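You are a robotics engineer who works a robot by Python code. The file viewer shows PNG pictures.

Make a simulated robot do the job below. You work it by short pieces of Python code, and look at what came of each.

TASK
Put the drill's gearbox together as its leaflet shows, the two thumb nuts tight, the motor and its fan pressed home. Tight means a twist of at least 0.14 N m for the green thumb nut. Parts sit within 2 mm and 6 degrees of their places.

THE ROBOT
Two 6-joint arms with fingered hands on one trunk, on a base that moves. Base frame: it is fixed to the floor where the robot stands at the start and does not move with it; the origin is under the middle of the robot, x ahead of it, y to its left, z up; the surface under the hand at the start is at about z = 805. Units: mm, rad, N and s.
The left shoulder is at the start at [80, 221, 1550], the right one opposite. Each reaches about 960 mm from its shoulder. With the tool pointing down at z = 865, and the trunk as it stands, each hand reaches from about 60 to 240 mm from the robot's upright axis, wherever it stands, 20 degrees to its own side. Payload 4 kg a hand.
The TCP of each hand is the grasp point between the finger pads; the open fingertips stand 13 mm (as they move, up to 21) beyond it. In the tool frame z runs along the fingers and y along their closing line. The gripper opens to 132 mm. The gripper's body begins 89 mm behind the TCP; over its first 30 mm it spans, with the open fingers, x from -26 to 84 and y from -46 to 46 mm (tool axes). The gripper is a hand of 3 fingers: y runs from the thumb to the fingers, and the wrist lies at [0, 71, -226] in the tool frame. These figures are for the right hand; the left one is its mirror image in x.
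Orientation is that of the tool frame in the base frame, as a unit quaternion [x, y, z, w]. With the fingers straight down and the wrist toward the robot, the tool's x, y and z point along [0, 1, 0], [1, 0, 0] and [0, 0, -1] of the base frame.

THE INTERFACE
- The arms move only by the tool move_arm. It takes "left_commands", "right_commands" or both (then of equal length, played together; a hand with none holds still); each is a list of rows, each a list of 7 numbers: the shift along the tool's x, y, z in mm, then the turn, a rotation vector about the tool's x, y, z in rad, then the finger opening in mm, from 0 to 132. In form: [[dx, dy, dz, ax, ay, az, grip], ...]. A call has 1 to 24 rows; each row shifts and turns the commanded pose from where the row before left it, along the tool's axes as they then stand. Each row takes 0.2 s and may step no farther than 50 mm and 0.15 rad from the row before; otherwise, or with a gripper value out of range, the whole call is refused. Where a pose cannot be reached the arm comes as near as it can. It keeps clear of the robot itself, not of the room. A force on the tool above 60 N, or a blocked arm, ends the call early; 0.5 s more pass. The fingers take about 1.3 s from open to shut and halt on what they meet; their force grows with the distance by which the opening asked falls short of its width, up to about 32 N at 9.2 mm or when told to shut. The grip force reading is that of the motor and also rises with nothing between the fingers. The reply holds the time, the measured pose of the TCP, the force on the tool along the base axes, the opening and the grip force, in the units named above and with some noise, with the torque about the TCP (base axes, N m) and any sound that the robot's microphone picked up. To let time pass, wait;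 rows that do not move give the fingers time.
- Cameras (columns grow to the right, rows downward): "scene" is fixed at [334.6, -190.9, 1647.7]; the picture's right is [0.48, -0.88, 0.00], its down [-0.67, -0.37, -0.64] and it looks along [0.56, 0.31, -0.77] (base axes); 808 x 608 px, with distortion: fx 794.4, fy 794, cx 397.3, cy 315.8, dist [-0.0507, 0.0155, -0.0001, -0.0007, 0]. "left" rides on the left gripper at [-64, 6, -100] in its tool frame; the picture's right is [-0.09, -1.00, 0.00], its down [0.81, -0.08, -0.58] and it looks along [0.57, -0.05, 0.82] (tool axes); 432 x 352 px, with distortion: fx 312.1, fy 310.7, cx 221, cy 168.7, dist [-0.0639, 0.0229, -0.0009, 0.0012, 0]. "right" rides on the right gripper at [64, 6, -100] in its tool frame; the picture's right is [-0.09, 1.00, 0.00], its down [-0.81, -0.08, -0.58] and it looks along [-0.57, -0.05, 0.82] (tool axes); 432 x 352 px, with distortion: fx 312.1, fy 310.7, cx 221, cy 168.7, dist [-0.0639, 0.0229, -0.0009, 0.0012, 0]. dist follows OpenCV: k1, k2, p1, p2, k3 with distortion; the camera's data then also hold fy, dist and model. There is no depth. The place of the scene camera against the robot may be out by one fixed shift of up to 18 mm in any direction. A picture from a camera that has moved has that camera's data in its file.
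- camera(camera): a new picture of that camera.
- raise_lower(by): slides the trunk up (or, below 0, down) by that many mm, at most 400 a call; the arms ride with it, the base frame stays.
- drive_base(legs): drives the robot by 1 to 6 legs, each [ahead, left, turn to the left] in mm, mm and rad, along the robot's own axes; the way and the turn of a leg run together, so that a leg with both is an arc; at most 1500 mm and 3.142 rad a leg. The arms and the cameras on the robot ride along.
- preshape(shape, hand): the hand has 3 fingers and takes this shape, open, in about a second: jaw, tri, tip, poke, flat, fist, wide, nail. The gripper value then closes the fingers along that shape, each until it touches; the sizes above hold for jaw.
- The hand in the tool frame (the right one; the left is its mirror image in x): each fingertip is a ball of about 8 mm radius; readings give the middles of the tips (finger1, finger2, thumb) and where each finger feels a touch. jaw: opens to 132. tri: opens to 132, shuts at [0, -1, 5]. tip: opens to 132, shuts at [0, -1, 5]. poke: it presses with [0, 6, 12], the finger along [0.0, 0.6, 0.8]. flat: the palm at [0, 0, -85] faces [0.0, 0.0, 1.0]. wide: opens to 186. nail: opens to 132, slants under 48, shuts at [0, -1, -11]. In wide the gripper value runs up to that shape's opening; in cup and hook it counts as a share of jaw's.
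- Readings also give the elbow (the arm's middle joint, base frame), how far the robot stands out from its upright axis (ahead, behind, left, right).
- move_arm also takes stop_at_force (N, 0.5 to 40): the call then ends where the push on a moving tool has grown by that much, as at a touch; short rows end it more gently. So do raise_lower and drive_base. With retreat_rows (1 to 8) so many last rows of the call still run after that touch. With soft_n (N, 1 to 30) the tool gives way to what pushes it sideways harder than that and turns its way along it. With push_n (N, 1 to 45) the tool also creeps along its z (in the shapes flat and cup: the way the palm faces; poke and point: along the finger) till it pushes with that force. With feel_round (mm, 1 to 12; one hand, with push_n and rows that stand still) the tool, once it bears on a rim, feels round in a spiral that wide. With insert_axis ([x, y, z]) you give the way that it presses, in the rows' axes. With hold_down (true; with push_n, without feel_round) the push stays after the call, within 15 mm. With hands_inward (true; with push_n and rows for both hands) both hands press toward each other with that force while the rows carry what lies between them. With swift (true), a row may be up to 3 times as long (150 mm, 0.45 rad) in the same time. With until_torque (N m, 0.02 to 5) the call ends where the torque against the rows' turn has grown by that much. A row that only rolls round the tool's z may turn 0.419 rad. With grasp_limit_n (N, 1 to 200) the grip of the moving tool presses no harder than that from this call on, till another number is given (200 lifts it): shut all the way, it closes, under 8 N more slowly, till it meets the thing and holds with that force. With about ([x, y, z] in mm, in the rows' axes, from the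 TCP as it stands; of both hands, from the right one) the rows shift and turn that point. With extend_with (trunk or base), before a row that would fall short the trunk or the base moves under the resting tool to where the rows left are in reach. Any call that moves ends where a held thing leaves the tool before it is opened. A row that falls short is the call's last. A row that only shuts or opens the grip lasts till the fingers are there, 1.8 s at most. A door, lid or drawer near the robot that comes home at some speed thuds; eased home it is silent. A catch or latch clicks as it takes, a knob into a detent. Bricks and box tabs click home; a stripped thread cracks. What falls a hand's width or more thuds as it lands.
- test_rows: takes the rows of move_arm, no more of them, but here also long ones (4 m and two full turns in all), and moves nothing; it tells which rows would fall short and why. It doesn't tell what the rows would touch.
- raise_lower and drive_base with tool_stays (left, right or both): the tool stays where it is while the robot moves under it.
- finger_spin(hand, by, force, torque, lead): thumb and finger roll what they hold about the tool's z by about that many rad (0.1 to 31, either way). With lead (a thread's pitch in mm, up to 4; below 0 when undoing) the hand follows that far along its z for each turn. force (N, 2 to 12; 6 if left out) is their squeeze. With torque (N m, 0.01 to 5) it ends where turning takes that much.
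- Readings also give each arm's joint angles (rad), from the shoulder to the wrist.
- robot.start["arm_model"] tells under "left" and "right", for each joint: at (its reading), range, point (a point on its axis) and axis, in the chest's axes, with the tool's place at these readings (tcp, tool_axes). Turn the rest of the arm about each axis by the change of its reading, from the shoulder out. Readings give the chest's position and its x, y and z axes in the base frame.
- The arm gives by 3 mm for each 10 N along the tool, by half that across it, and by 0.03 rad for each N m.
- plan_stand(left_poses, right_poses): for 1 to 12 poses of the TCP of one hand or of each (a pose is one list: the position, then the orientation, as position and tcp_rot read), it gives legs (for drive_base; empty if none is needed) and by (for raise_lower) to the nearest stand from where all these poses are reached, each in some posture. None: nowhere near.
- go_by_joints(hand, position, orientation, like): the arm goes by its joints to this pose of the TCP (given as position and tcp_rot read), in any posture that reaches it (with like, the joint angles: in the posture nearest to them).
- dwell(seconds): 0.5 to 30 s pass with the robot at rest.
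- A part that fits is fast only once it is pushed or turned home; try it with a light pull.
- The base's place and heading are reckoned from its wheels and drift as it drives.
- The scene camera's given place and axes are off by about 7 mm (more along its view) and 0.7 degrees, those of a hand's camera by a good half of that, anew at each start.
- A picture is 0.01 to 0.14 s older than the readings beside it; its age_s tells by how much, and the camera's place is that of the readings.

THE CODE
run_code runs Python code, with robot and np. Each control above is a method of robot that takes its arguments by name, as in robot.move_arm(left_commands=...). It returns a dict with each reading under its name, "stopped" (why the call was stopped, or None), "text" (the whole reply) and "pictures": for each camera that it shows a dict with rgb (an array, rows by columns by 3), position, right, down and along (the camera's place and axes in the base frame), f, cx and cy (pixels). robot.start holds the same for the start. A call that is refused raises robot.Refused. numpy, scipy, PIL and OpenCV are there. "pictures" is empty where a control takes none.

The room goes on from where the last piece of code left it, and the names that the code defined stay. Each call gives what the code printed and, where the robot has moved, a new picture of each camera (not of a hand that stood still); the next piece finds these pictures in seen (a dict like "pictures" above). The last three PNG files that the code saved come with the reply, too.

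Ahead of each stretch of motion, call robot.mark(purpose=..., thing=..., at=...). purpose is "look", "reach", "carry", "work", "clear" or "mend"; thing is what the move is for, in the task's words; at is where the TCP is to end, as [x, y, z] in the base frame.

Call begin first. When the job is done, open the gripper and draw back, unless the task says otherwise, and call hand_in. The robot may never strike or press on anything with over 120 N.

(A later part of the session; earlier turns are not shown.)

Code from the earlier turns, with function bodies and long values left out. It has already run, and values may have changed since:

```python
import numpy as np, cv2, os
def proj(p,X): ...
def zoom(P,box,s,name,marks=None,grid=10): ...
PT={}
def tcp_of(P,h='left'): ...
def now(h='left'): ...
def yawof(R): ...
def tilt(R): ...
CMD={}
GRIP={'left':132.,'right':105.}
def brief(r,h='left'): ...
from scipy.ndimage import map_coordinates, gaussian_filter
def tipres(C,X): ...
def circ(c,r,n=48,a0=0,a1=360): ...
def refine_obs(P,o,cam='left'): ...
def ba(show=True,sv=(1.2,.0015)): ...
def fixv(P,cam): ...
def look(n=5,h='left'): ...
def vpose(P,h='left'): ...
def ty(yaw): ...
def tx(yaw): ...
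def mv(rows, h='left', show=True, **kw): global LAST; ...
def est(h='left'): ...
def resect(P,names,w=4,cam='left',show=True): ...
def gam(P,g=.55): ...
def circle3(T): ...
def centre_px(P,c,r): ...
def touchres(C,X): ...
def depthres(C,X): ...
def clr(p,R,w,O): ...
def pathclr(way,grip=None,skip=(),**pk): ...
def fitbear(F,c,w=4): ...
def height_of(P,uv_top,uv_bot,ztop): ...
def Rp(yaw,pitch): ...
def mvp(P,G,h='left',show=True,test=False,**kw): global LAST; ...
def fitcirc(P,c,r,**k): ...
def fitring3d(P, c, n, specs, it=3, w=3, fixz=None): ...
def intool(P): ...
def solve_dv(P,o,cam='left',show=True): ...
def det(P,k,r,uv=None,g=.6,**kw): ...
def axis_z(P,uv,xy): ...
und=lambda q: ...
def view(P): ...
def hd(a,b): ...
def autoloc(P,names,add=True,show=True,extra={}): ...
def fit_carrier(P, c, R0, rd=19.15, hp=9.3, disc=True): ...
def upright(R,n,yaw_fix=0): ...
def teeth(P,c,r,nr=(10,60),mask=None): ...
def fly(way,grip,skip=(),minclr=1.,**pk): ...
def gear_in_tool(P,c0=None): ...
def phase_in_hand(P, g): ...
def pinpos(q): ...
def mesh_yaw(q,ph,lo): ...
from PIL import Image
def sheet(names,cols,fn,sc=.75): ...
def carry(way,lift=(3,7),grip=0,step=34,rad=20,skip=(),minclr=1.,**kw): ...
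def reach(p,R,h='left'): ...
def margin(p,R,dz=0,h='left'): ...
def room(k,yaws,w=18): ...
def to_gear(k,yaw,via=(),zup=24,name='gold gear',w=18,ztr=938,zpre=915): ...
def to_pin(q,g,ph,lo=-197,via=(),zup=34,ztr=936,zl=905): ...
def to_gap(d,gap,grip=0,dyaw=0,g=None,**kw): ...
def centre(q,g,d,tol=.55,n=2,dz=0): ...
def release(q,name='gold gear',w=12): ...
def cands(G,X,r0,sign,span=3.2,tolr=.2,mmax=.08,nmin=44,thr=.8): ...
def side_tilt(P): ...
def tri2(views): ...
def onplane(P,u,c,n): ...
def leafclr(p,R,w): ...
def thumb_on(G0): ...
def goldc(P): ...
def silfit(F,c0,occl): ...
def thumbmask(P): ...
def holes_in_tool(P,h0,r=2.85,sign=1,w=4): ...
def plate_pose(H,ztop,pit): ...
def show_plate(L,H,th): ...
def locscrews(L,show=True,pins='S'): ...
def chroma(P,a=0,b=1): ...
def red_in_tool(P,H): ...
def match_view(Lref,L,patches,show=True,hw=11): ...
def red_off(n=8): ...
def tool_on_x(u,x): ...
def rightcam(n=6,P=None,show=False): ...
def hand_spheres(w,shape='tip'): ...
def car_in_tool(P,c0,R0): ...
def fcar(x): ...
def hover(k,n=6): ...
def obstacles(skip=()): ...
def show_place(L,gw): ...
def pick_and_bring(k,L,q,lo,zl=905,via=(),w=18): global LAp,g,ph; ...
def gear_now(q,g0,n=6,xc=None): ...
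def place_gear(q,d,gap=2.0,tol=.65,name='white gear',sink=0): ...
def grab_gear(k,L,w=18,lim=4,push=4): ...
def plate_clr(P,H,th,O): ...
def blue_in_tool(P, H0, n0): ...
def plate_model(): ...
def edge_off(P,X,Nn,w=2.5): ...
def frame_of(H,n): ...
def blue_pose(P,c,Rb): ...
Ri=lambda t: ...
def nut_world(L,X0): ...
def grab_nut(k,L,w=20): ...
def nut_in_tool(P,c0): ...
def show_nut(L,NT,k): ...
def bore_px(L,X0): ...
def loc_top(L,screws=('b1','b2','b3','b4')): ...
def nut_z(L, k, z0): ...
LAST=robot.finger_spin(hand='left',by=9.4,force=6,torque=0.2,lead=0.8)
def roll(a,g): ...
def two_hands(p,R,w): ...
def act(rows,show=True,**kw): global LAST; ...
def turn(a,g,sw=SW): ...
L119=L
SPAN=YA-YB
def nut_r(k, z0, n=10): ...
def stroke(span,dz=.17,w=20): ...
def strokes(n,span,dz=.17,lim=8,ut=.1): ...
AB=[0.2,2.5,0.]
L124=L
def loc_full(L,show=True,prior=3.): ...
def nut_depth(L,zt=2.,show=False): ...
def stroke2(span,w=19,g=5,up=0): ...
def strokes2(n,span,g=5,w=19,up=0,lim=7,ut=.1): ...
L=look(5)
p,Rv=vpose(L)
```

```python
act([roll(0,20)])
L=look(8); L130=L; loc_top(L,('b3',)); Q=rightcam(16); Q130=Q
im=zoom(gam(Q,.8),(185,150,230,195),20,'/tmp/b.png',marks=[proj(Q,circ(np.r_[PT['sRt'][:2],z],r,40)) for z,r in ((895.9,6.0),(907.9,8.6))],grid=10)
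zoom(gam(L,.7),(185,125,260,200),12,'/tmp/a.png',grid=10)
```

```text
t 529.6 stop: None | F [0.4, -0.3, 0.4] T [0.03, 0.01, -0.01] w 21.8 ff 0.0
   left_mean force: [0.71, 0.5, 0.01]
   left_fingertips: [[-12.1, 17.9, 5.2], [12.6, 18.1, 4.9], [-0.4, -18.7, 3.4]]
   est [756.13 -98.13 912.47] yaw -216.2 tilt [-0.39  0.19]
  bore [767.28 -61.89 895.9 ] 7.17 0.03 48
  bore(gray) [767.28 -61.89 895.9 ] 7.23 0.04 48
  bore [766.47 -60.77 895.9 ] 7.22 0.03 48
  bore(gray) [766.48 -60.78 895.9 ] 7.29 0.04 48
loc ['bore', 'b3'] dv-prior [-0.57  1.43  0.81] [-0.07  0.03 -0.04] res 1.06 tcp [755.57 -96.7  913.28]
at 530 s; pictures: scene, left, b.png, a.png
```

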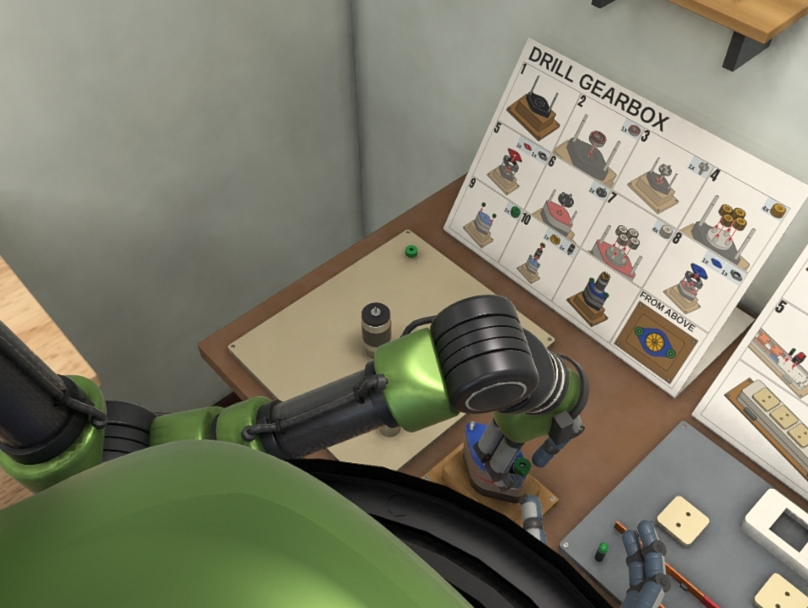

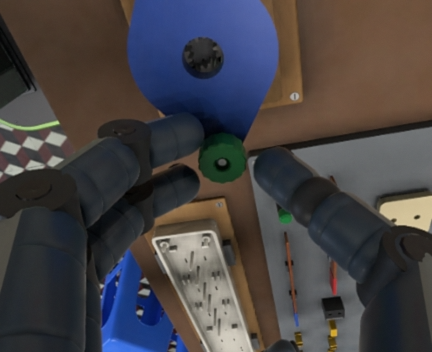

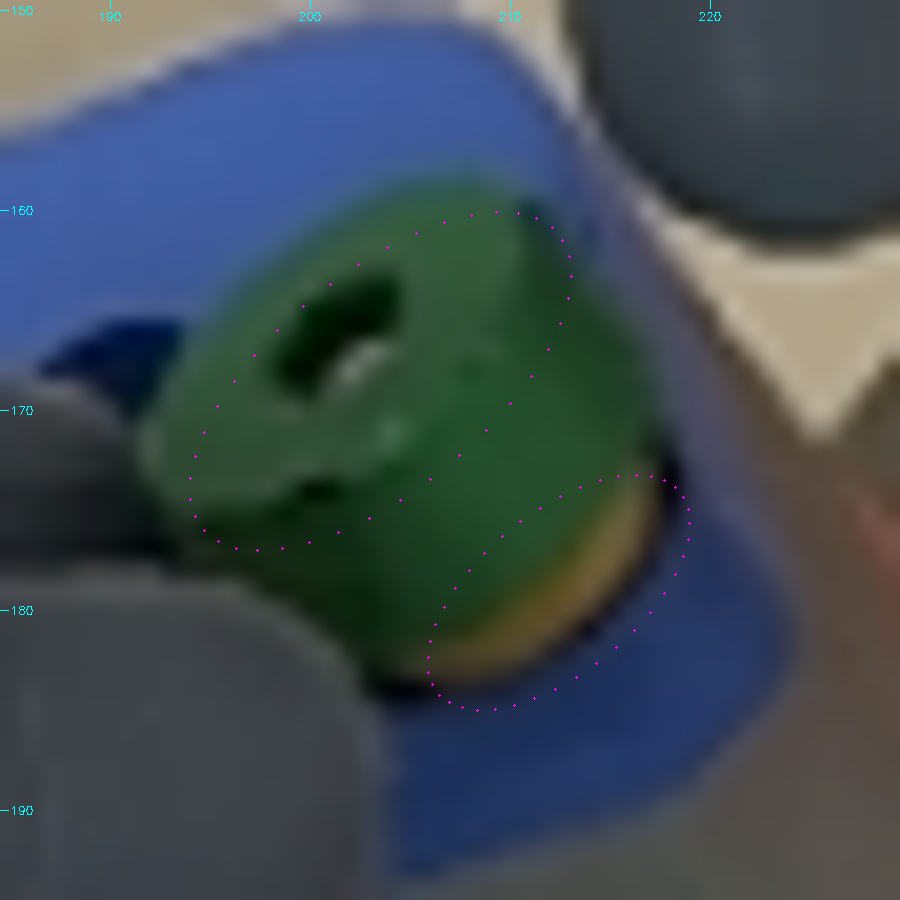

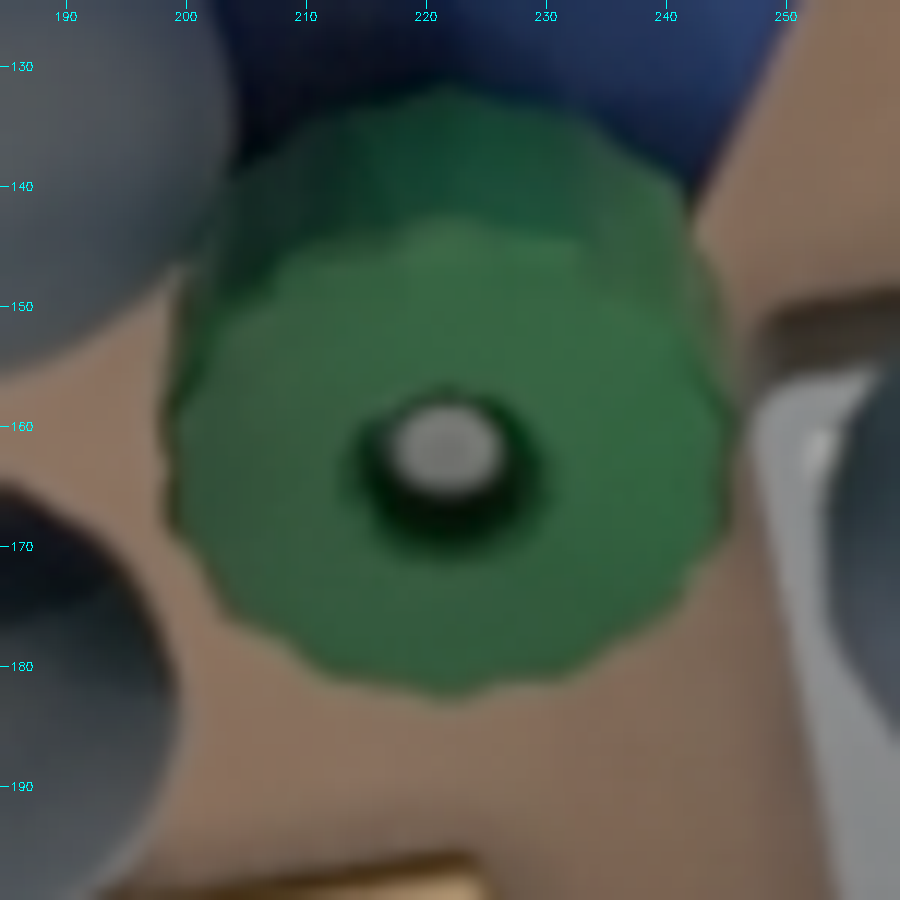

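```python
p,Rv=vpose(L130); tips=p+L130['tips']@Rv.T; Q=Q130
def sph(Q,c,r):
    d=c-Q['position']; d/=np.linalg.norm(d); a=np.cross(d,[0,0,1.]); a/=np.linalg.norm(a); b=np.cross(d,a); t=np.linspace(0,2*np.pi,40,endpoint=False)
    return proj(Q,c+r*(np.cos(t)[:,None]*a+np.sin(t)[:,None]*b))
print(tips)
zoom(gam(Q,.75),(165,130,245,205),13,'/tmp/b.png',marks=[sph(Q,t,r) for t,r in zip(tips,(7.8,7.8,8.7))]+[proj(Q,circ(np.r_[PT['sRt'][:2],z],r,40)) for z,r in ((896.5,6.9),(910,8.6))],grid=10)
def ribs(L,zt,c0,a0=-75,a1=75,plot=False):
    T=intool(L); g=T['rgb'].astype(float); gr=gaussian_filter(g[...,1]-g[...,0],.5)
    A=np.radians(np.arange(a0,a1,1.5)); rs=np.arange(7,10.5,.05); out=[]
    for a in A:
        uv=proj(T,np.c_[c0[0]+rs*np.cos(a),c0[1]+rs*np.sin(a),np.full(len(rs),zt)]); v=map_coordinates(gr,[uv[:,1],uv[:,0]],order=3); lo,hi=v[-6:].mean(),v[:6].mean()
        out.append(rs[0]+.05*np.clip((v-lo)/(hi-lo+1e-9),0,1).sum() if hi-lo>15 else np.nan)
    out=np.array(out); m=np.isfinite(out); res=[]
    for n in (12,13,14,15,16):
        M=np.c_[np.ones(m.sum()),np.cos(A[m]),np.sin(A[m]),np.cos(2*A[m]),np.sin(2*A[m]),np.cos(n*A[m]),np.sin(n*A[m])]; q=np.linalg.lstsq(M,out[m],rcond=None)[0]
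        ph=np.degrees(np.arctan2(q[6],q[5]))/n; res.append((n,round(float(np.hypot(q[5],q[6])),3),round(float(ph),1)))
    return res
for n in ('L118','L119','L123','L124','L130'):
    P=globals()[n]; dep,c=nut_depth(P,2.5); print(n,'yaw %.1f'%yawof(tcp_of(P,'left')[1]),ribs(P,2.5,c+[.5,0,0]))
```

```text
[[ 748.24  -76.35  908.18]
 [ 733.48  -96.16  908.55]
 [ 770.86 -107.42  909.75]]
  bore [0.83 0.58 2.5 ] r 2.57 far rim 4.25 tip edge -0.35 nut top over stud tip ~4.92
L118 yaw -201.1 [(12, 0.002, 6.0), (13, 0.048, -2.0), (14, 0.096, -1.5), (15, 0.102, -1.0), (16, 0.059, -0.4)]
  bore [-0.63  1.53  2.5 ] r 2.61 far rim 3.20 tip edge -0.65 nut top over stud tip ~3.73
L119 yaw -138.1 [(12, 0.065, -9.6), (13, 0.137, -8.8), (14, 0.143, -7.9), (15, 0.081, -7.1), (16, 0.01, -2.8)]
  bore [-0.23  2.95  2.5 ] r 2.82 far rim 3.40 tip edge 0.10 nut top over stud tip ~2.86
L123 yaw -216.1 [(12, 0.056, -5.5), (13, 0.105, -5.5), (14, 0.094, -5.0), (15, 0.03, -3.4), (16, 0.034, 5.9)]
  bore [0.55 1.16 2.5 ] r 2.83 far rim 2.90 tip edge 0.40 nut top over stud tip ~1.59
L124 yaw -138.3 [(12, 0.064, -9.0), (13, 0.131, -7.4), (14, 0.132, -6.1), (15, 0.067, -4.5), (16, 0.024, 2.1)]
  bore [-1.54  1.74  2.5 ] r 2.58 far rim 3.05 tip edge 0.35 nut top over stud tip ~1.90
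L130 yaw -216.2 [(12, 0.06, -5.2), (13, 0.104, -5.4), (14, 0.094, -4.6), (15, 0.044, -2.5), (16, 0.028, 3.5)]
at 530 s; pictures: b.png
```

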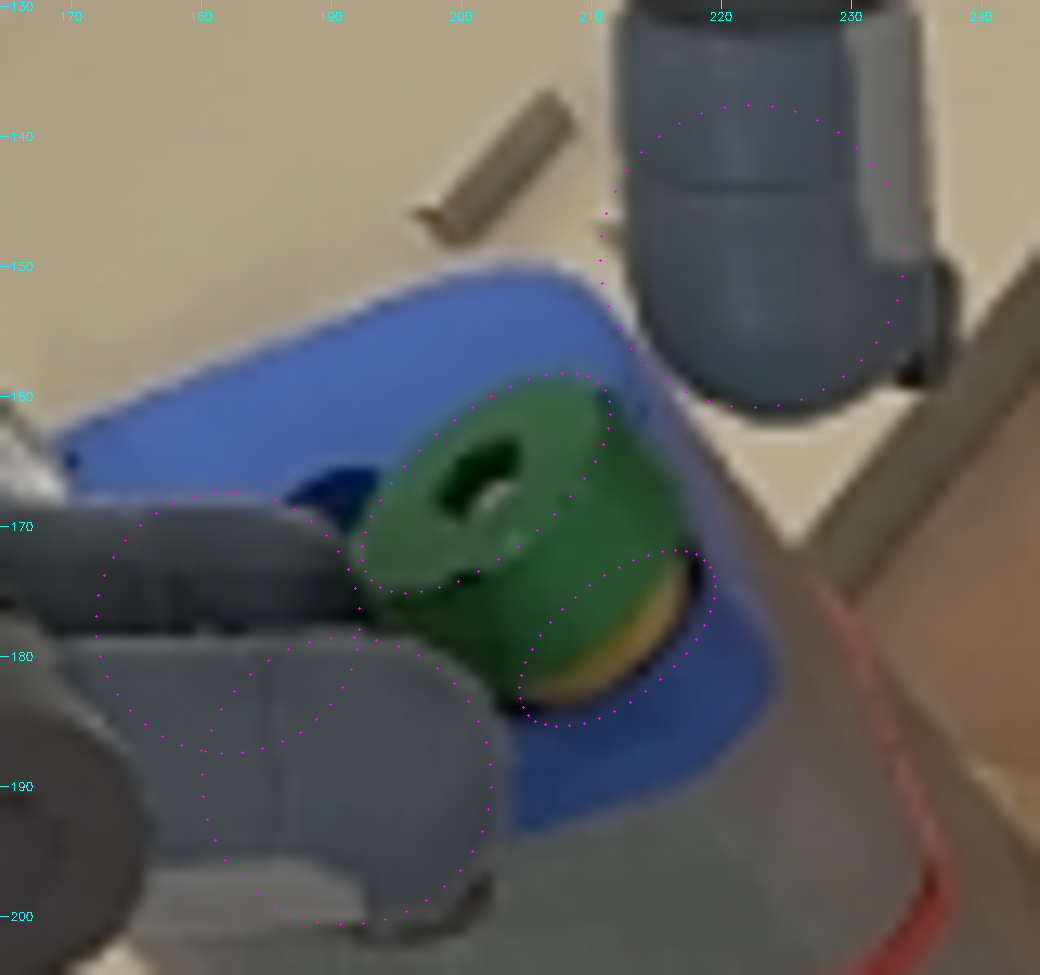

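```python
act([[-.3,-.6,.3,0,0,0,20]]+turn(-66,20)+[roll(0,20),roll(0,20)],about=AB,grasp_limit_n=15)
L=look(8); L131=L; dep,c=nut_depth(L,3); print(ribs(L,3,c+[.5,0,0]))
act([roll(0,0),roll(0,0),roll(0,0)])
L=look(5); L132=L
zoom(gam(L131,.7),(170,110,270,210),6,'/tmp/a.png',grid=10); zoom(gam(L132,.7),(170,110,270,210),6,'/tmp/b.png',grid=10)
```

```text
t 531.2 stop: None | F [-0.9, -0.1, -0.4] T [0.02, -0.01, -0.04] w 22.4 ff 0.0
   left_mean force: [-0.41, 0.03, 0.17]
   left_fingertips: [[-12.1, 17.9, 5.2], [12.6, 18.1, 4.9], [0.0, -20.3, 4.0]]
   est [757.97 -94.31 912.62] yaw -150.1 tilt [-0.29  0.2 ]
  bore [-0.01  2.21  3.  ] r 2.67 far rim 2.50 tip edge 0.50 nut top over stud tip ~0.79
[(12, 0.097, 11.4), (13, 0.125, 10.2), (14, 0.093, 9.3), (15, 0.032, 10.4), (16, 0.033, -6.2)]
t 533.2 stop: None | F [-0.3, 0.1, 0.2] T [0.01, 0.01, -0.06] w 9.7 ff 13.6
   left_mean force: [-0.06, 0.16, 0.23]
   left_fingertips: [[-12.8, 10.6, 3.3], [12.4, 9.4, 4.0], [-0.4, -10.9, 1.9]]
   left_touch: [[-6.9, 9.1, 4.0], [7.4, 6.6, 4.2], [1.0, -6.9, 3.3]]
   est [758.27 -94.13 912.12] yaw -150.1 tilt [-0.38  0.25]
at 533 s; pictures: scene, left, a.png, b.png
```

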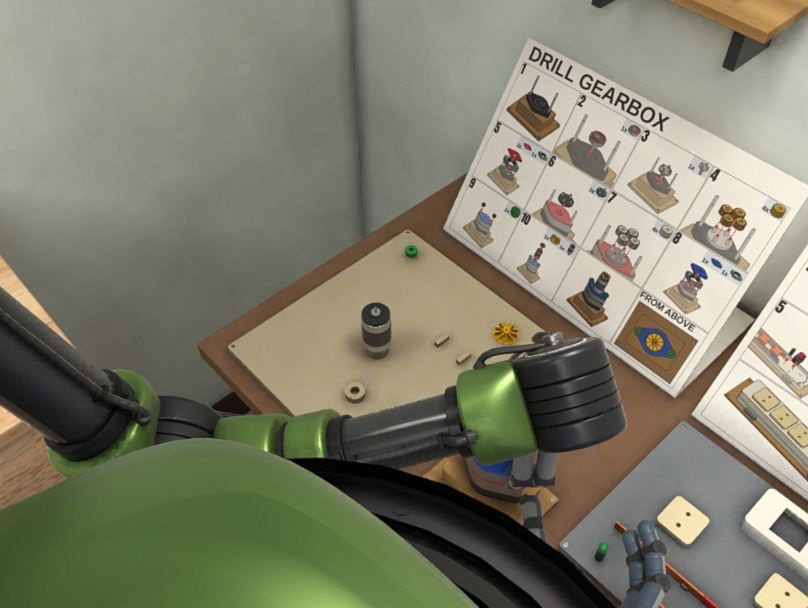

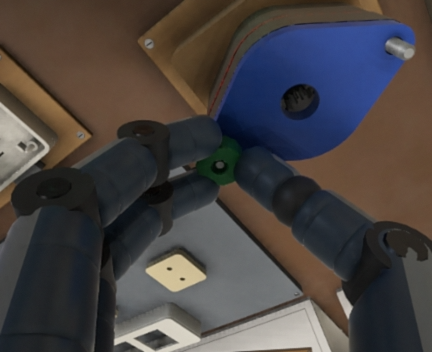

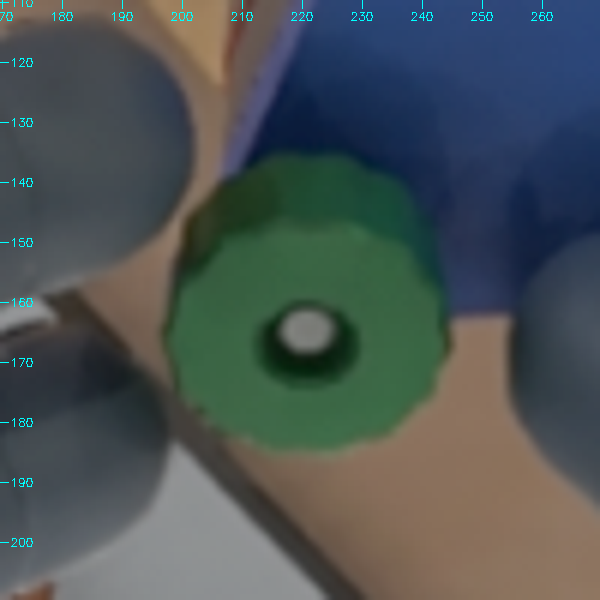

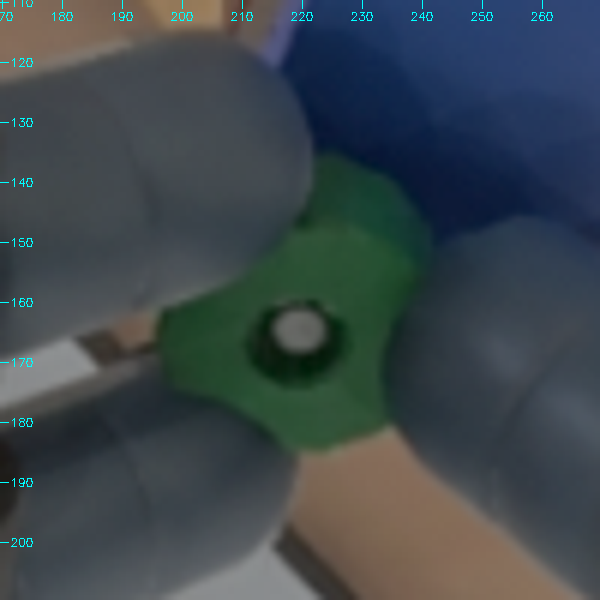

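```python
def tq(n=1):
    r=LAST; print('   Tz',r['left_ft_torque'][2],'T',r['left_ft_torque'],'F',r['left_contact_force'],'w',r['left_width'],'ff',r['left_finger_force'])
act([roll(a,0) for a in (2,3,3,3,3,3,3)],about=AB,until_torque=.2)
L=look(5); L133=L
zoom(gam(L133,.7),(170,110,270,210),6,'/tmp/b.png',grid=10)
print(robot.camera(camera='left')['text'])
```

```text
t 535.2 stop: None | F [1.6, 0.5, -0.7] T [0.0, 0.04, 0.04] w 9.0 ff 15.2
   left_fingertips: [[-11.9, 10.9, 5.0], [12.0, 7.4, 4.6], [0.7, -11.3, 3.0]]
   left_touch: [[-8.5, 7.4, 4.3], [6.3, 4.8, 4.1], [-1.6, -6.2, 2.9]]
   est [757.29 -95.9  912.36] yaw -170.2 tilt [-0.44  0.42]
taken
at 535 s; pictures: scene, left, b.png
```

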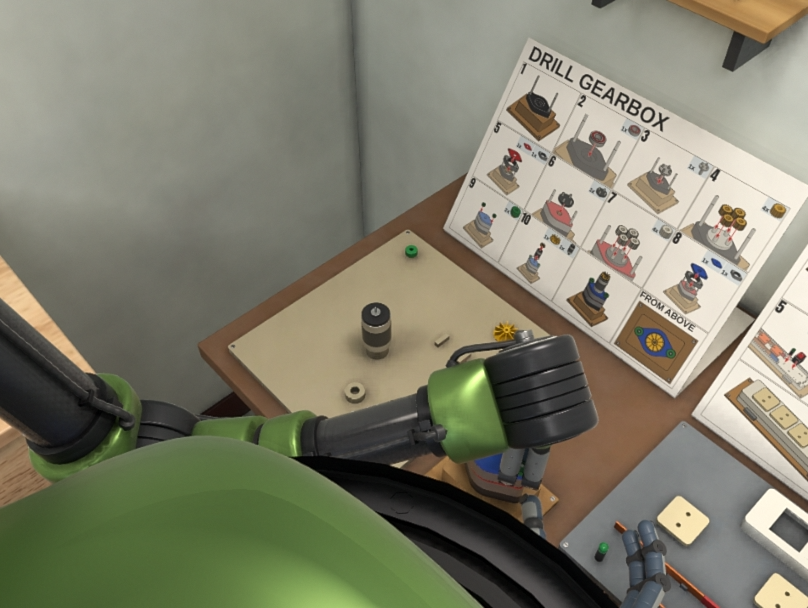

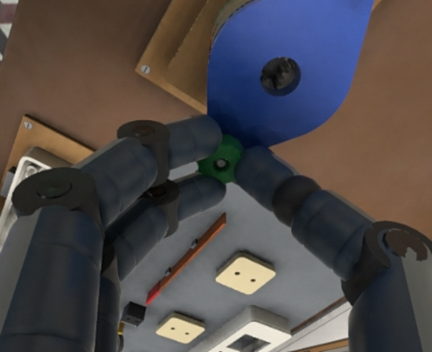

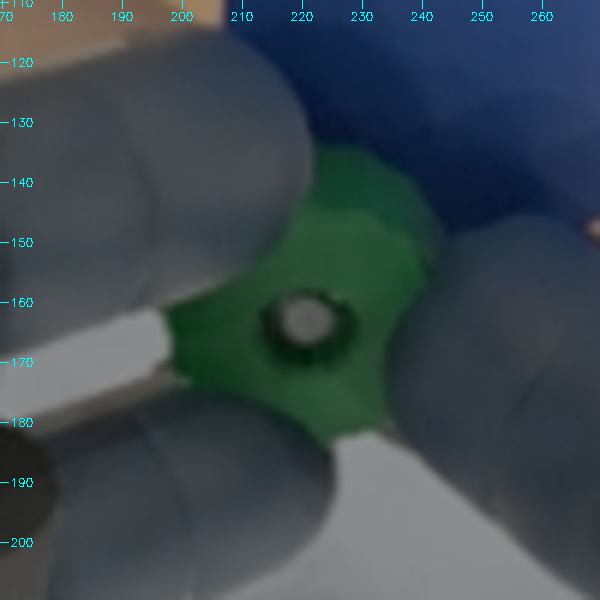

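```python
act([roll(a,0) for a in (3,4,4,4,4,3)],about=AB,until_torque=.13)
L=look(5); L134=L
if not LAST['stopped']:
    act([roll(a,0) for a in (3,4,4,4,4,3)],about=AB,until_torque=max(.04,.17-LAST['left_ft_torque'][2]))
    L=look(5); L135=L
Image.fromarray(np.hstack([zoom(gam(P,.7),(185,125,260,200),6,None,grid=10) for P in (L132,L133,L134,L)])).save('/tmp/a.png')
Q=rightcam(12); zoom(gam(Q,.8),(185,150,230,195),16,'/tmp/b.png',grid=10);
```

```text
t 537.0 stop: None | F [0.5, -1.7, 0.0] T [0.01, 0.01, 0.1] w 8.3 ff 15.0
   left_fingertips: [[-11.4, 11.8, 4.5], [12.4, 4.7, 4.3], [0.1, -10.8, 1.8]]
   left_touch: [[-8.5, 7.5, 5.3], [8.0, 5.2, 3.3], [0.2, -5.5, 2.5]]
   est [758.08 -96.86 912.89] yaw -192.1 tilt [-0.25  0.24]
t 538.7 stop: None | F [-0.3, -3.9, 0.8] T [-0.02, 0.07, 0.06] w 8.4 ff 14.7
   left_fingertips: [[-12.4, 13.0, 4.6], [11.7, 1.8, 1.4], [0.3, -9.7, 2.8]]
   left_touch: [[-7.6, 9.6, 5.4], [6.8, 5.5, 5.2], [-1.4, -5.0, 3.2]]
   est [757.52 -99.   913.52] yaw -214.0 tilt [-0.35  0.46]
at 539 s; pictures: scene, left, a.png, b.png
```

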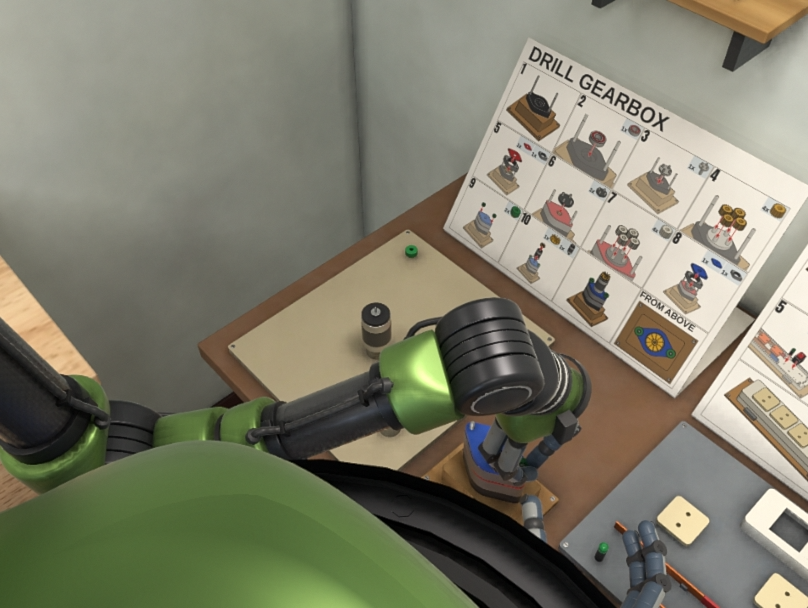

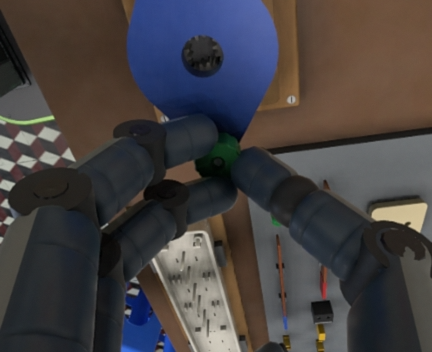

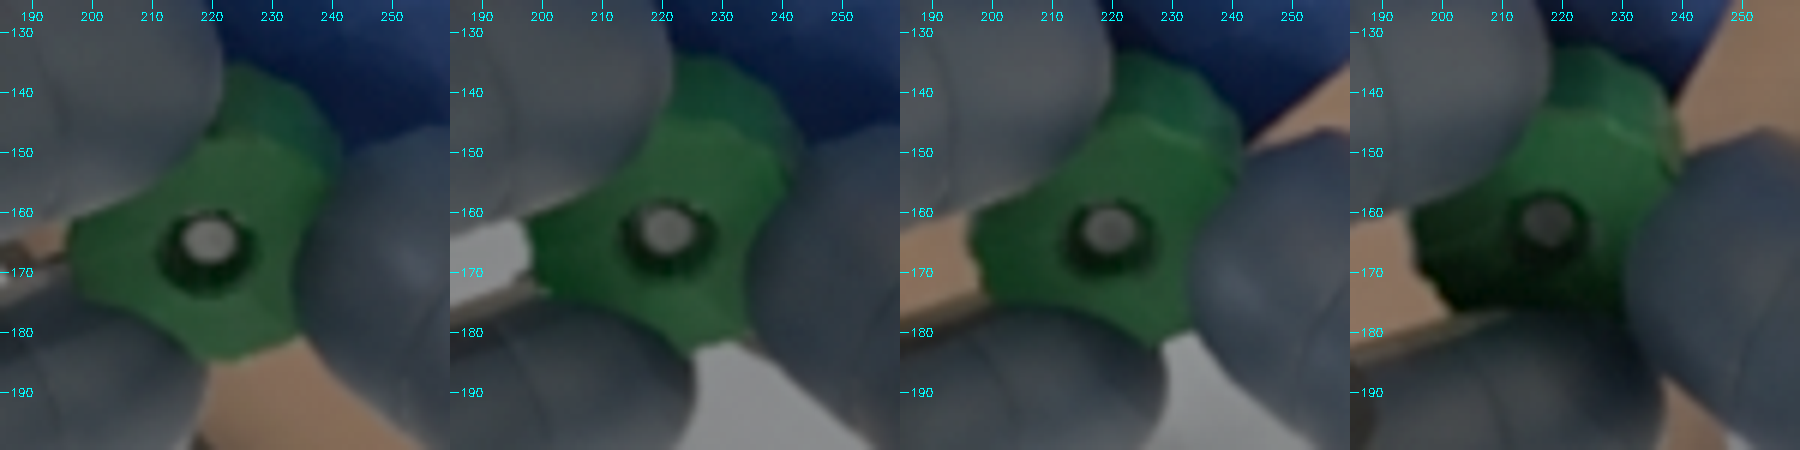

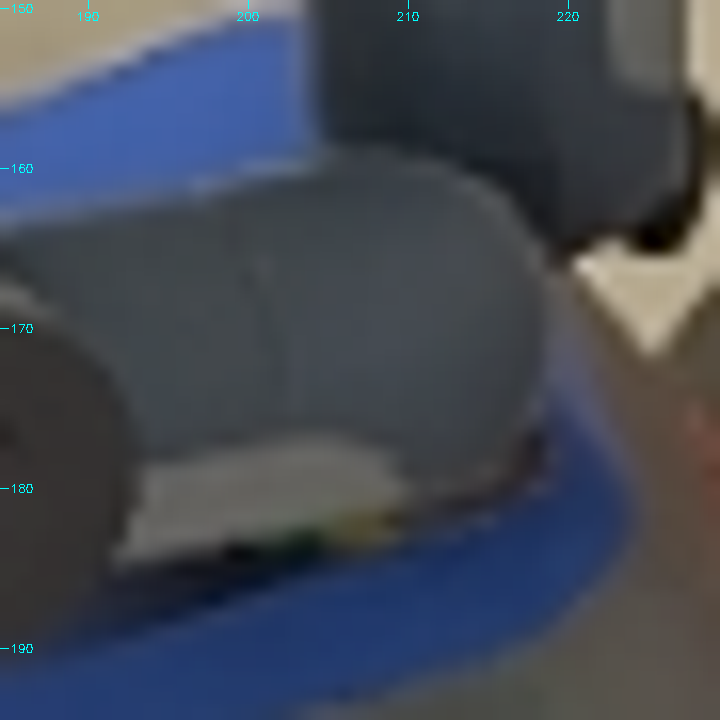

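```python
act([roll(0,22)]+turn(-72,22)+[[0,0,.3,0,0,0,20],roll(0,20)],about=AB,grasp_limit_n=200)
L=look(8); L136=L; dep,c=nut_depth(L,3)
def rib_phase(L,zt=3.):
    T=gam(intool(L),.7); best=None
    for dx in (-1.5,0,1.5):
        for dy in (1,2.5):
            c,r,m,e=fitcirc(T,np.array([dx,dy,zt]),3.0,w=3,sign=1,thr=1.5,it=3); sc=m+abs(r-3)*.3+(48-len(e))*.004
            if best is None or sc<best[0]: best=(sc,c)
    c=best[1]; n,a,ph=ribs(L,zt,c,-80,80)[2]; y=yawof(tcp_of(L,'left')[1]); print('  centre',np.round(c,2),'amp',a,'phase',ph,'yaw %.1f'%y,'nut angle mod 25.7: %.1f'%((ph-y)%(360/14))); return c
for n in ('L118','L119','L123','L124','L130','L131','L136'): print(n,end=''); c=rib_phase(globals()[n])
Image.fromarray(np.hstack([zoom(gam(P,.7),(190,130,255,195),7,None,grid=10) for P in (L119,L124,L131,L136)])).save('/tmp/a.png')
Q=rightcam(12); zoom(gam(Q,.8),(185,150,230,195),16,'/tmp/b.png',grid=10);
```

```text
t 541.5 stop: None | F [-0.3, 0.3, 0.9] T [0.06, -0.02, -0.01] w 20.5 ff 0.0
   left_fingertips: [[-12.2, 17.8, 4.9], [12.2, 18.3, 5.3], [-0.4, -18.9, 3.4]]
   est [755.97 -94.24 912.51] yaw -142.2 tilt [-0.5   0.62]
  bore [0.06 1.92 3.  ] r 2.35 far rim 3.40 tip edge 1.25 nut top over stud tip ~1.03
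L118  centre [ 2.16 -0.52  3.  ] amp 0.12 phase 5.0 yaw -201.1 nut angle mod 25.7: 0.4
L119  centre [0.37 1.55 3.  ] amp 0.126 phase -8.2 yaw -138.1 nut angle mod 25.7: 1.3
L123  centre [0.25 3.09 3.  ] amp 0.111 phase -5.3 yaw -216.1 nut angle mod 25.7: 5.1
L124  centre [0.93 1.1  3.  ] amp 0.127 phase -6.1 yaw -138.3 nut angle mod 25.7: 3.6
L130  centre [-1.58  2.01  3.  ] amp 0.12 phase -6.2 yaw -216.2 nut angle mod 25.7: 4.3
L131  centre [-0.17  2.19  3.  ] amp 0.12 phase 9.3 yaw -150.1 nut angle mod 25.7: 5.1
L136  centre [0.32 1.85 3.  ] amp 0.111 phase 7.0 yaw -142.2 nut angle mod 25.7: 20.6
at 542 s; pictures: scene, left, a.png, b.png
```

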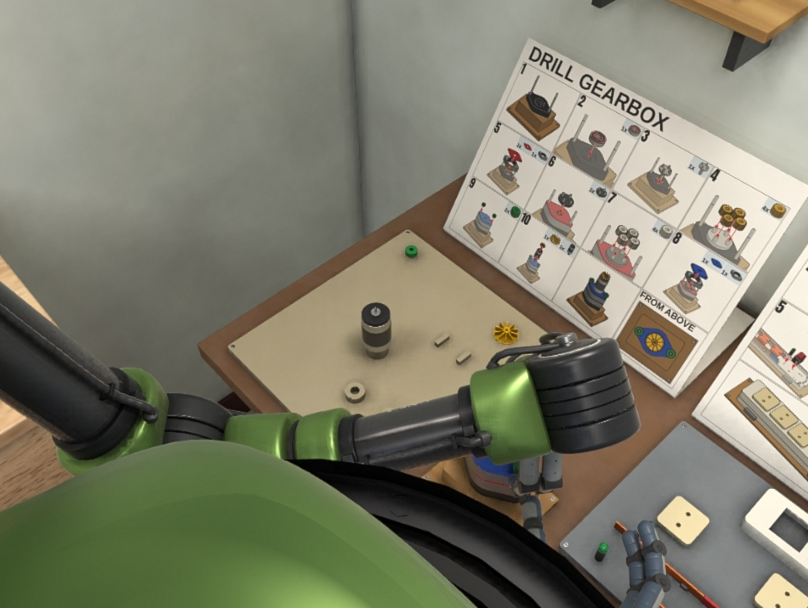

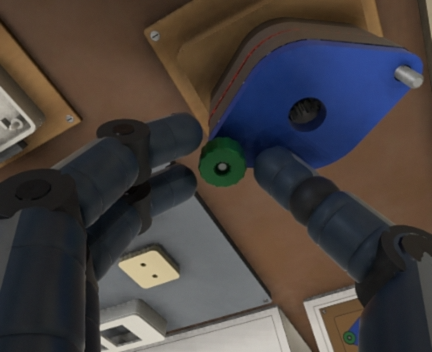

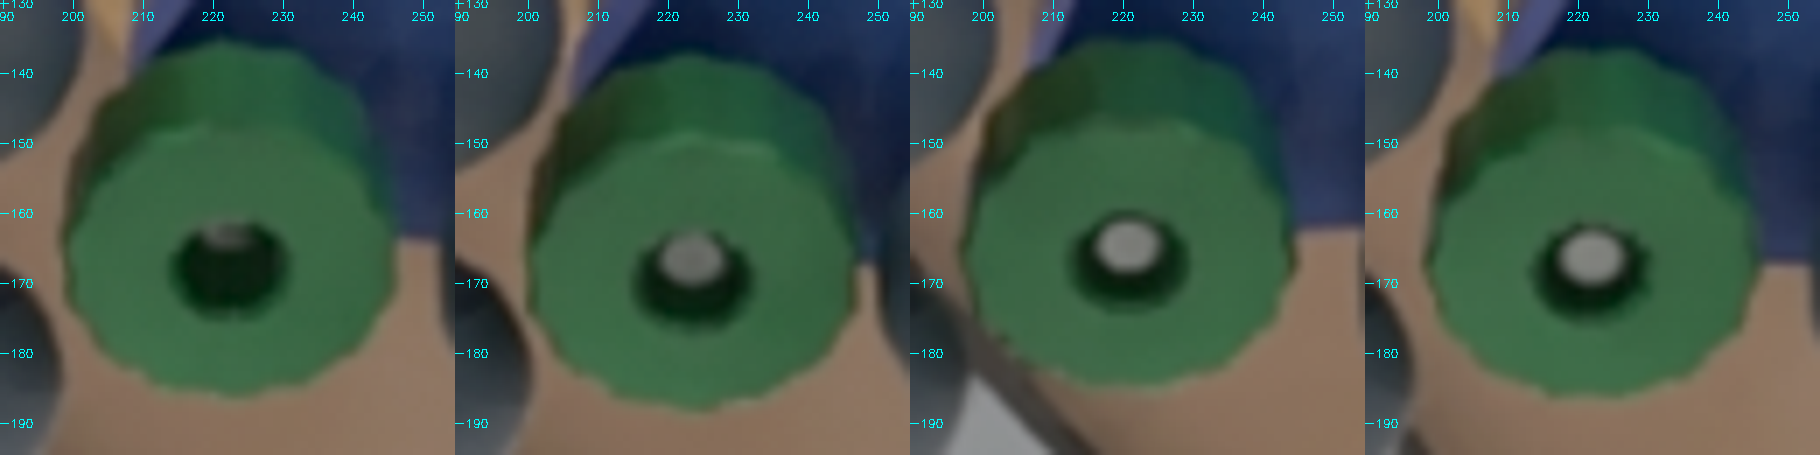

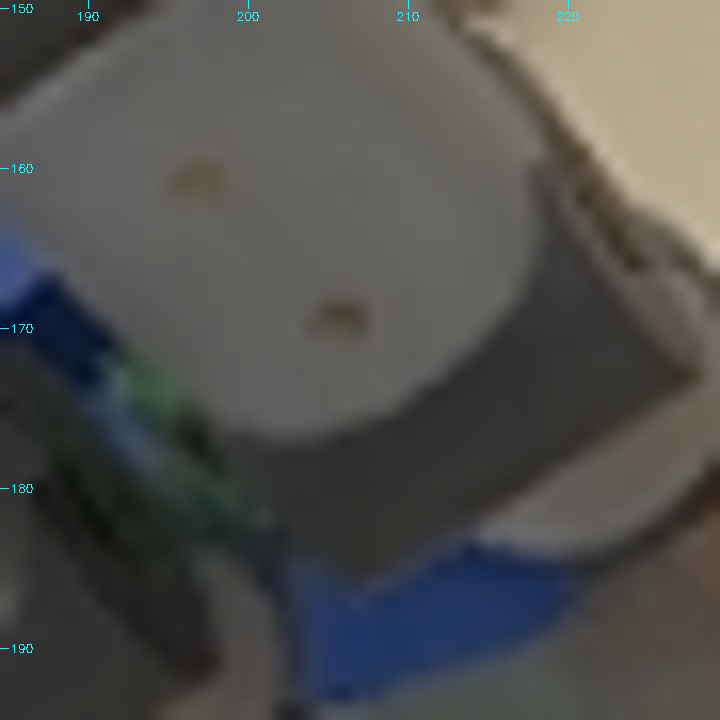

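```python
act([roll(0,0),roll(0,0),roll(0,0)],grasp_limit_n=28)
T0=LAST['left_ft_torque'][2]; L137=look(4)
act([roll(a,0) for a in (2,3,4,4,4,4,4,4,3)],about=AB,until_torque=float(np.clip(.18-T0*.7,.12,.24)))
L138=look(4)
Image.fromarray(np.hstack([zoom(gam(P,.7),(185,125,260,200),7,None,grid=10) for P in (L137,L138)])).save('/tmp/a.png')
```

```text
t 543.2 stop: None | F [4.1, 3.8, -0.7] T [-0.03, 0.07, -0.03] w 3.9 ff 28.1
   left_mean force: [1.35, 0.63, 1.08]
   left_fingertips: [[-11.8, 1.2, 1.8], [12.6, -2.2, 1.8], [-0.3, -7.2, -0.4]]
   left_touch: [[-7.8, 7.6, 3.4], [8.2, 5.0, 3.5], [0.0, -3.7, 0.2]]
   est [759.01 -92.23 909.36] yaw -142.2 tilt [-0.67  0.57]
t 544.1 stop: stopped in row 3 (left hand): the held thing left the tool; the commanded pose is now the measured one | F [6.0, 6.6, 0.7] T [0.04, -0.03, -0.04] w 0.0 ff 28.3
   left_fingertips: [[-12.1, -10.0, -2.9], [12.1, -13.6, -3.6], [-0.6, -1.4, -1.4]]
   left_touch: [-, -, [0.0, -1.2, 2.0]]
   stopped in row 3 (left hand): the held thing left the tool; the commanded pose is now the measured one
   est [762.85 -90.5  912.75] yaw -143.9 tilt [-0.02  0.46]
at 544 s; pictures: scene, left, a.png
```

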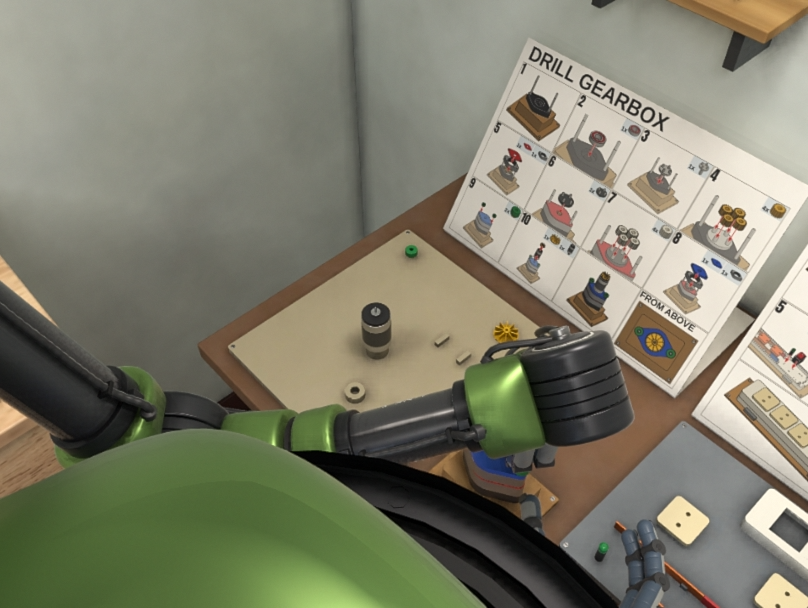

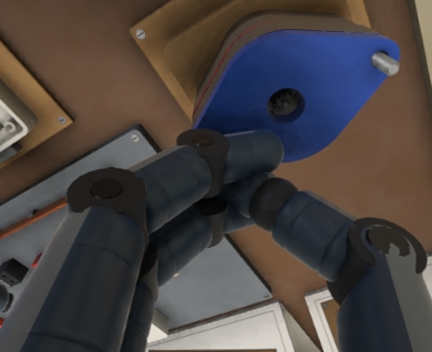

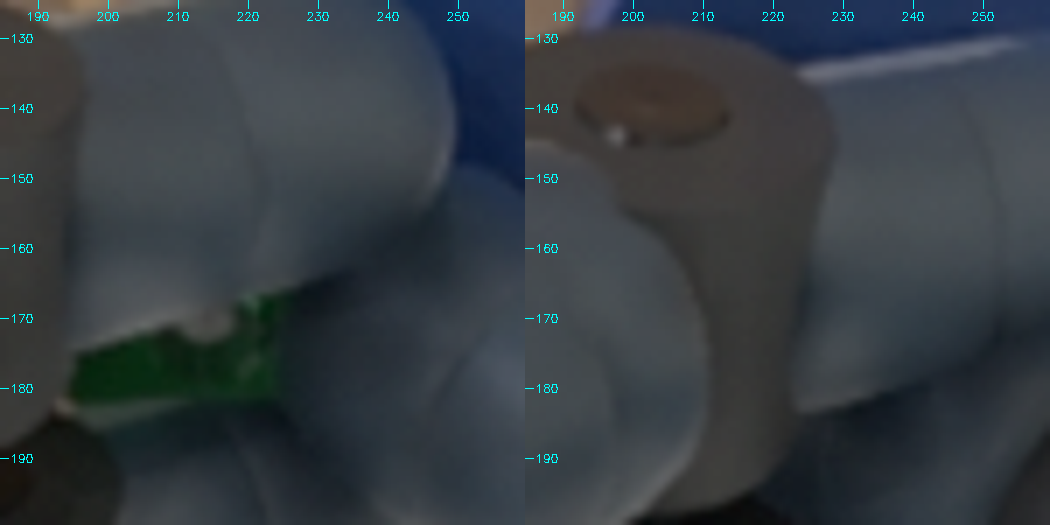

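```python
robot.mark(purpose='mend',thing='green thumb nut',at=[757.,-94.5,912.5])
CMD['left']=(est(),now()[1]); GRIP['left']=0
mv([((0,0,5),0),((-2,-1,6),10),((-3,-2,2,-4),22),((0,0,0),22),((0,0,0),22)],grasp_limit_n=200)
L=look(8); L139=L; loc_top(L,('b4',)); p,Rv=vpose(L); nt=Rv.T@(np.r_[PT['sRt'][:2],909.3]-p); print(nt)
T=gam(intool(L),.7); c,r,m,e=fitcirc(T,nt,3.0,w=3,sign=1,thr=1.5,it=3); n,a,ph=ribs(L,nt[2],c,-80,80)[2]; y=yawof(tcp_of(L,'left')[1]); print(c,a,ph,(ph-y)%(360/14))
zoom(gam(L,.7),(170,100,270,200),8,'/tmp/a.png',grid=10); Q=rightcam(12); zoom(gam(Q,.8),(150,140,240,205),11,'/tmp/b.png',grid=10);
```

```text
t 545.4 stop: None | F [1.1, -0.4, 0.8] T [-0.01, -0.03, 0.01] w 21.1 ff 0.3
   left_mean force: [0.26, 0.22, -0.07]
   left_fingertips: [[-12.1, 18.0, 5.4], [11.3, 18.7, 4.3], [-0.6, -19.9, 3.8]]
   est [757.1  -95.31 925.42] moved [-5.75 -4.81 12.67] cmd [757.85 -93.5  925.75] yaw -147.69
  bore [766.93 -60.45 895.9 ] 5.52 0.21 48
  bore(gray) [768.8  -60.99 895.9 ] 7.19 0.04 48
  bore [766.59 -60.7  895.9 ] 7.11 0.04 48
  bore(gray) [766.56 -60.67 895.9 ] 7.15 0.04 48
loc ['bore', 'b4'] dv-prior [-2.05  0.26 -0.27] [-0.06  0.02  0.04] res 0.48 tcp [755.05 -95.04 925.15]
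[ 0.35  0.47 15.84]
[-0.47  0.51 15.84] 0.117 1.1 20.217173703186496
at 545 s; pictures: scene, left, a.png, b.png
```

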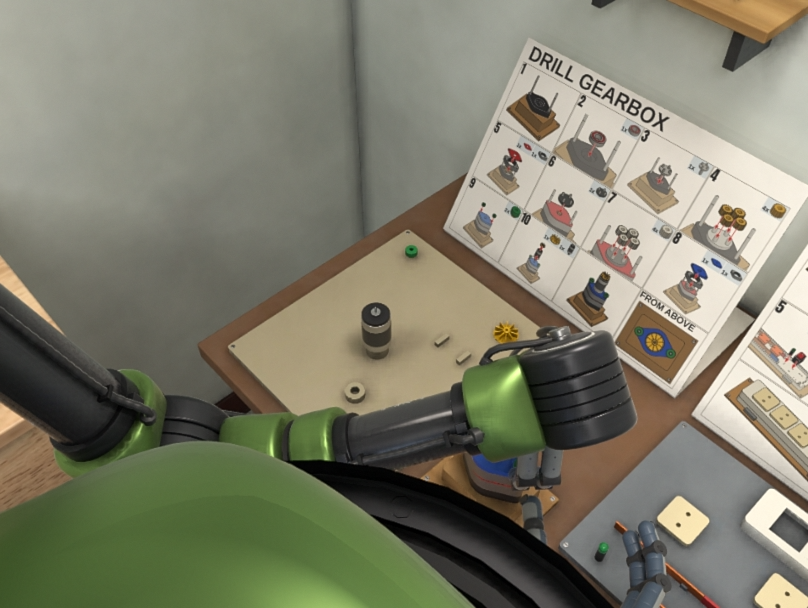

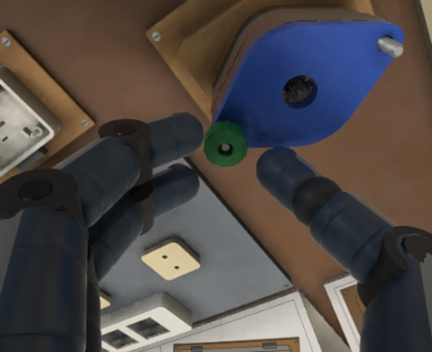

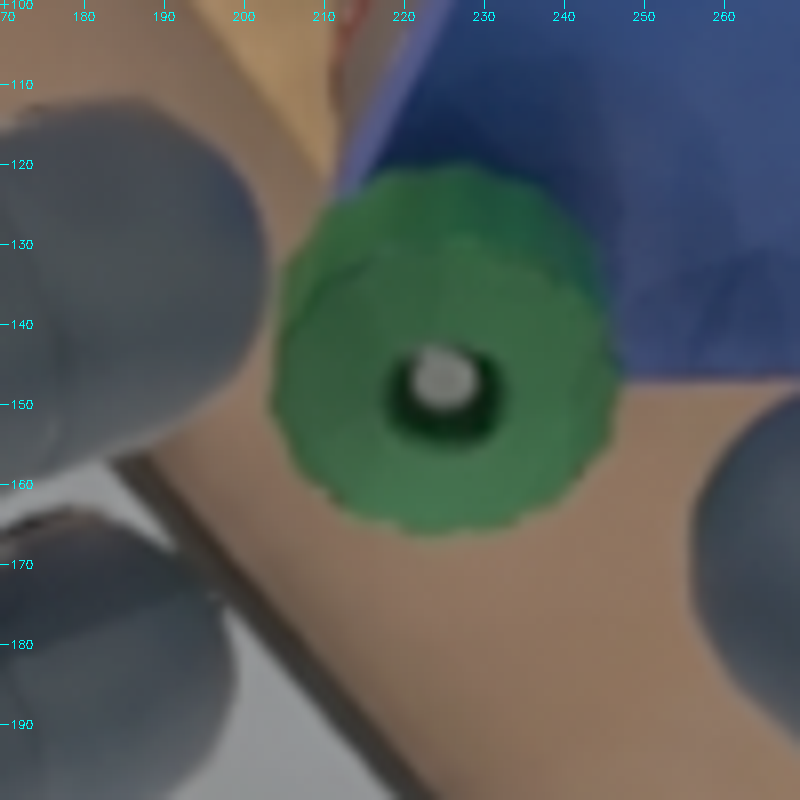

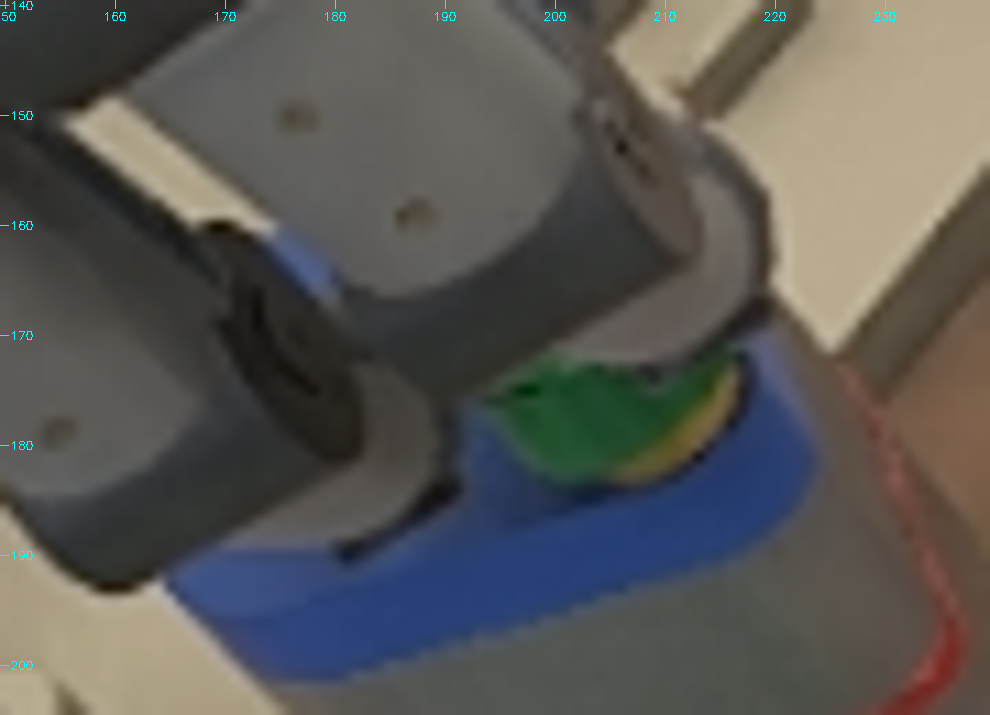

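```python
d=Rv@np.array([nt[0]-.3,nt[1]-2.3,0]); d[2]=-12.7; print(d)
mv([((d[0]*.7,d[1]*.7,-4,2),20),((d[0]*.3,d[1]*.3,-5,2),20),((0,0,-2.7),20),((0,0,-1),20),((0,0,0),20),((0,0,0),20)])
L=look(8); L140=L; rib_phase(L)
robot.mark(purpose='work',thing='green thumb nut',at=[757.,-94.5,912.5])
LAST=robot.finger_spin(hand='left',by=0.5,force=12,torque=0.17,lead=0.8); brief(LAST); CMD['left']=(est(),now()[1]); GRIP['left']=LAST['left_width']; print(CMD['left'][0],yawof(CMD['left'][1]))
L=look(8); L141=L; rib_phase(L)
zoom(gam(L,.7),(170,100,270,200),8,'/tmp/a.png',grid=10);
```

```text
[  1.57   0.94 -12.7 ]
t 546.6 stop: None | F [-0.2, -0.7, 0.2] T [0.02, 0.02, 0.04] w 20.3 ff 0.0
   left_mean force: [0.0, 0.2, -0.37]
   left_fingertips: [[-12.1, 18.0, 5.4], [11.3, 18.7, 4.3], [0.5, -18.7, 3.4]]
   est [758.21 -95.12 914.84] moved [  1.11   0.19 -10.58] cmd [759.42 -92.56 913.05] yaw -143.85
  centre [-2.01  2.39  3.  ] amp 0.13 phase 5.5 yaw -143.8 nut angle mod 25.7: 20.8
t 553.2 stop: None | F [-1.2, 0.2, -0.5] T [-0.05, 0.01, 0.01] w 14.4 ff 0.1
   left_mean force: [-0.07, -1.76, -0.46]
   left_fingertips: [[-12.0, 16.9, 4.6], [11.6, 13.0, 3.5], [0.0, -15.8, 4.1]]
   left_touch: [-, [6.6, 7.8, 4.5], -]
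   fingers rolled: 0.506
   strokes: 1
[758.76 -94.91 913.71] -172.38912056081907
  centre [-0.97  3.    3.  ] amp 0.092 phase -10.2 yaw -172.4 nut angle mod 25.7: 7.9
at 553 s; pictures: scene, left, a.png
```

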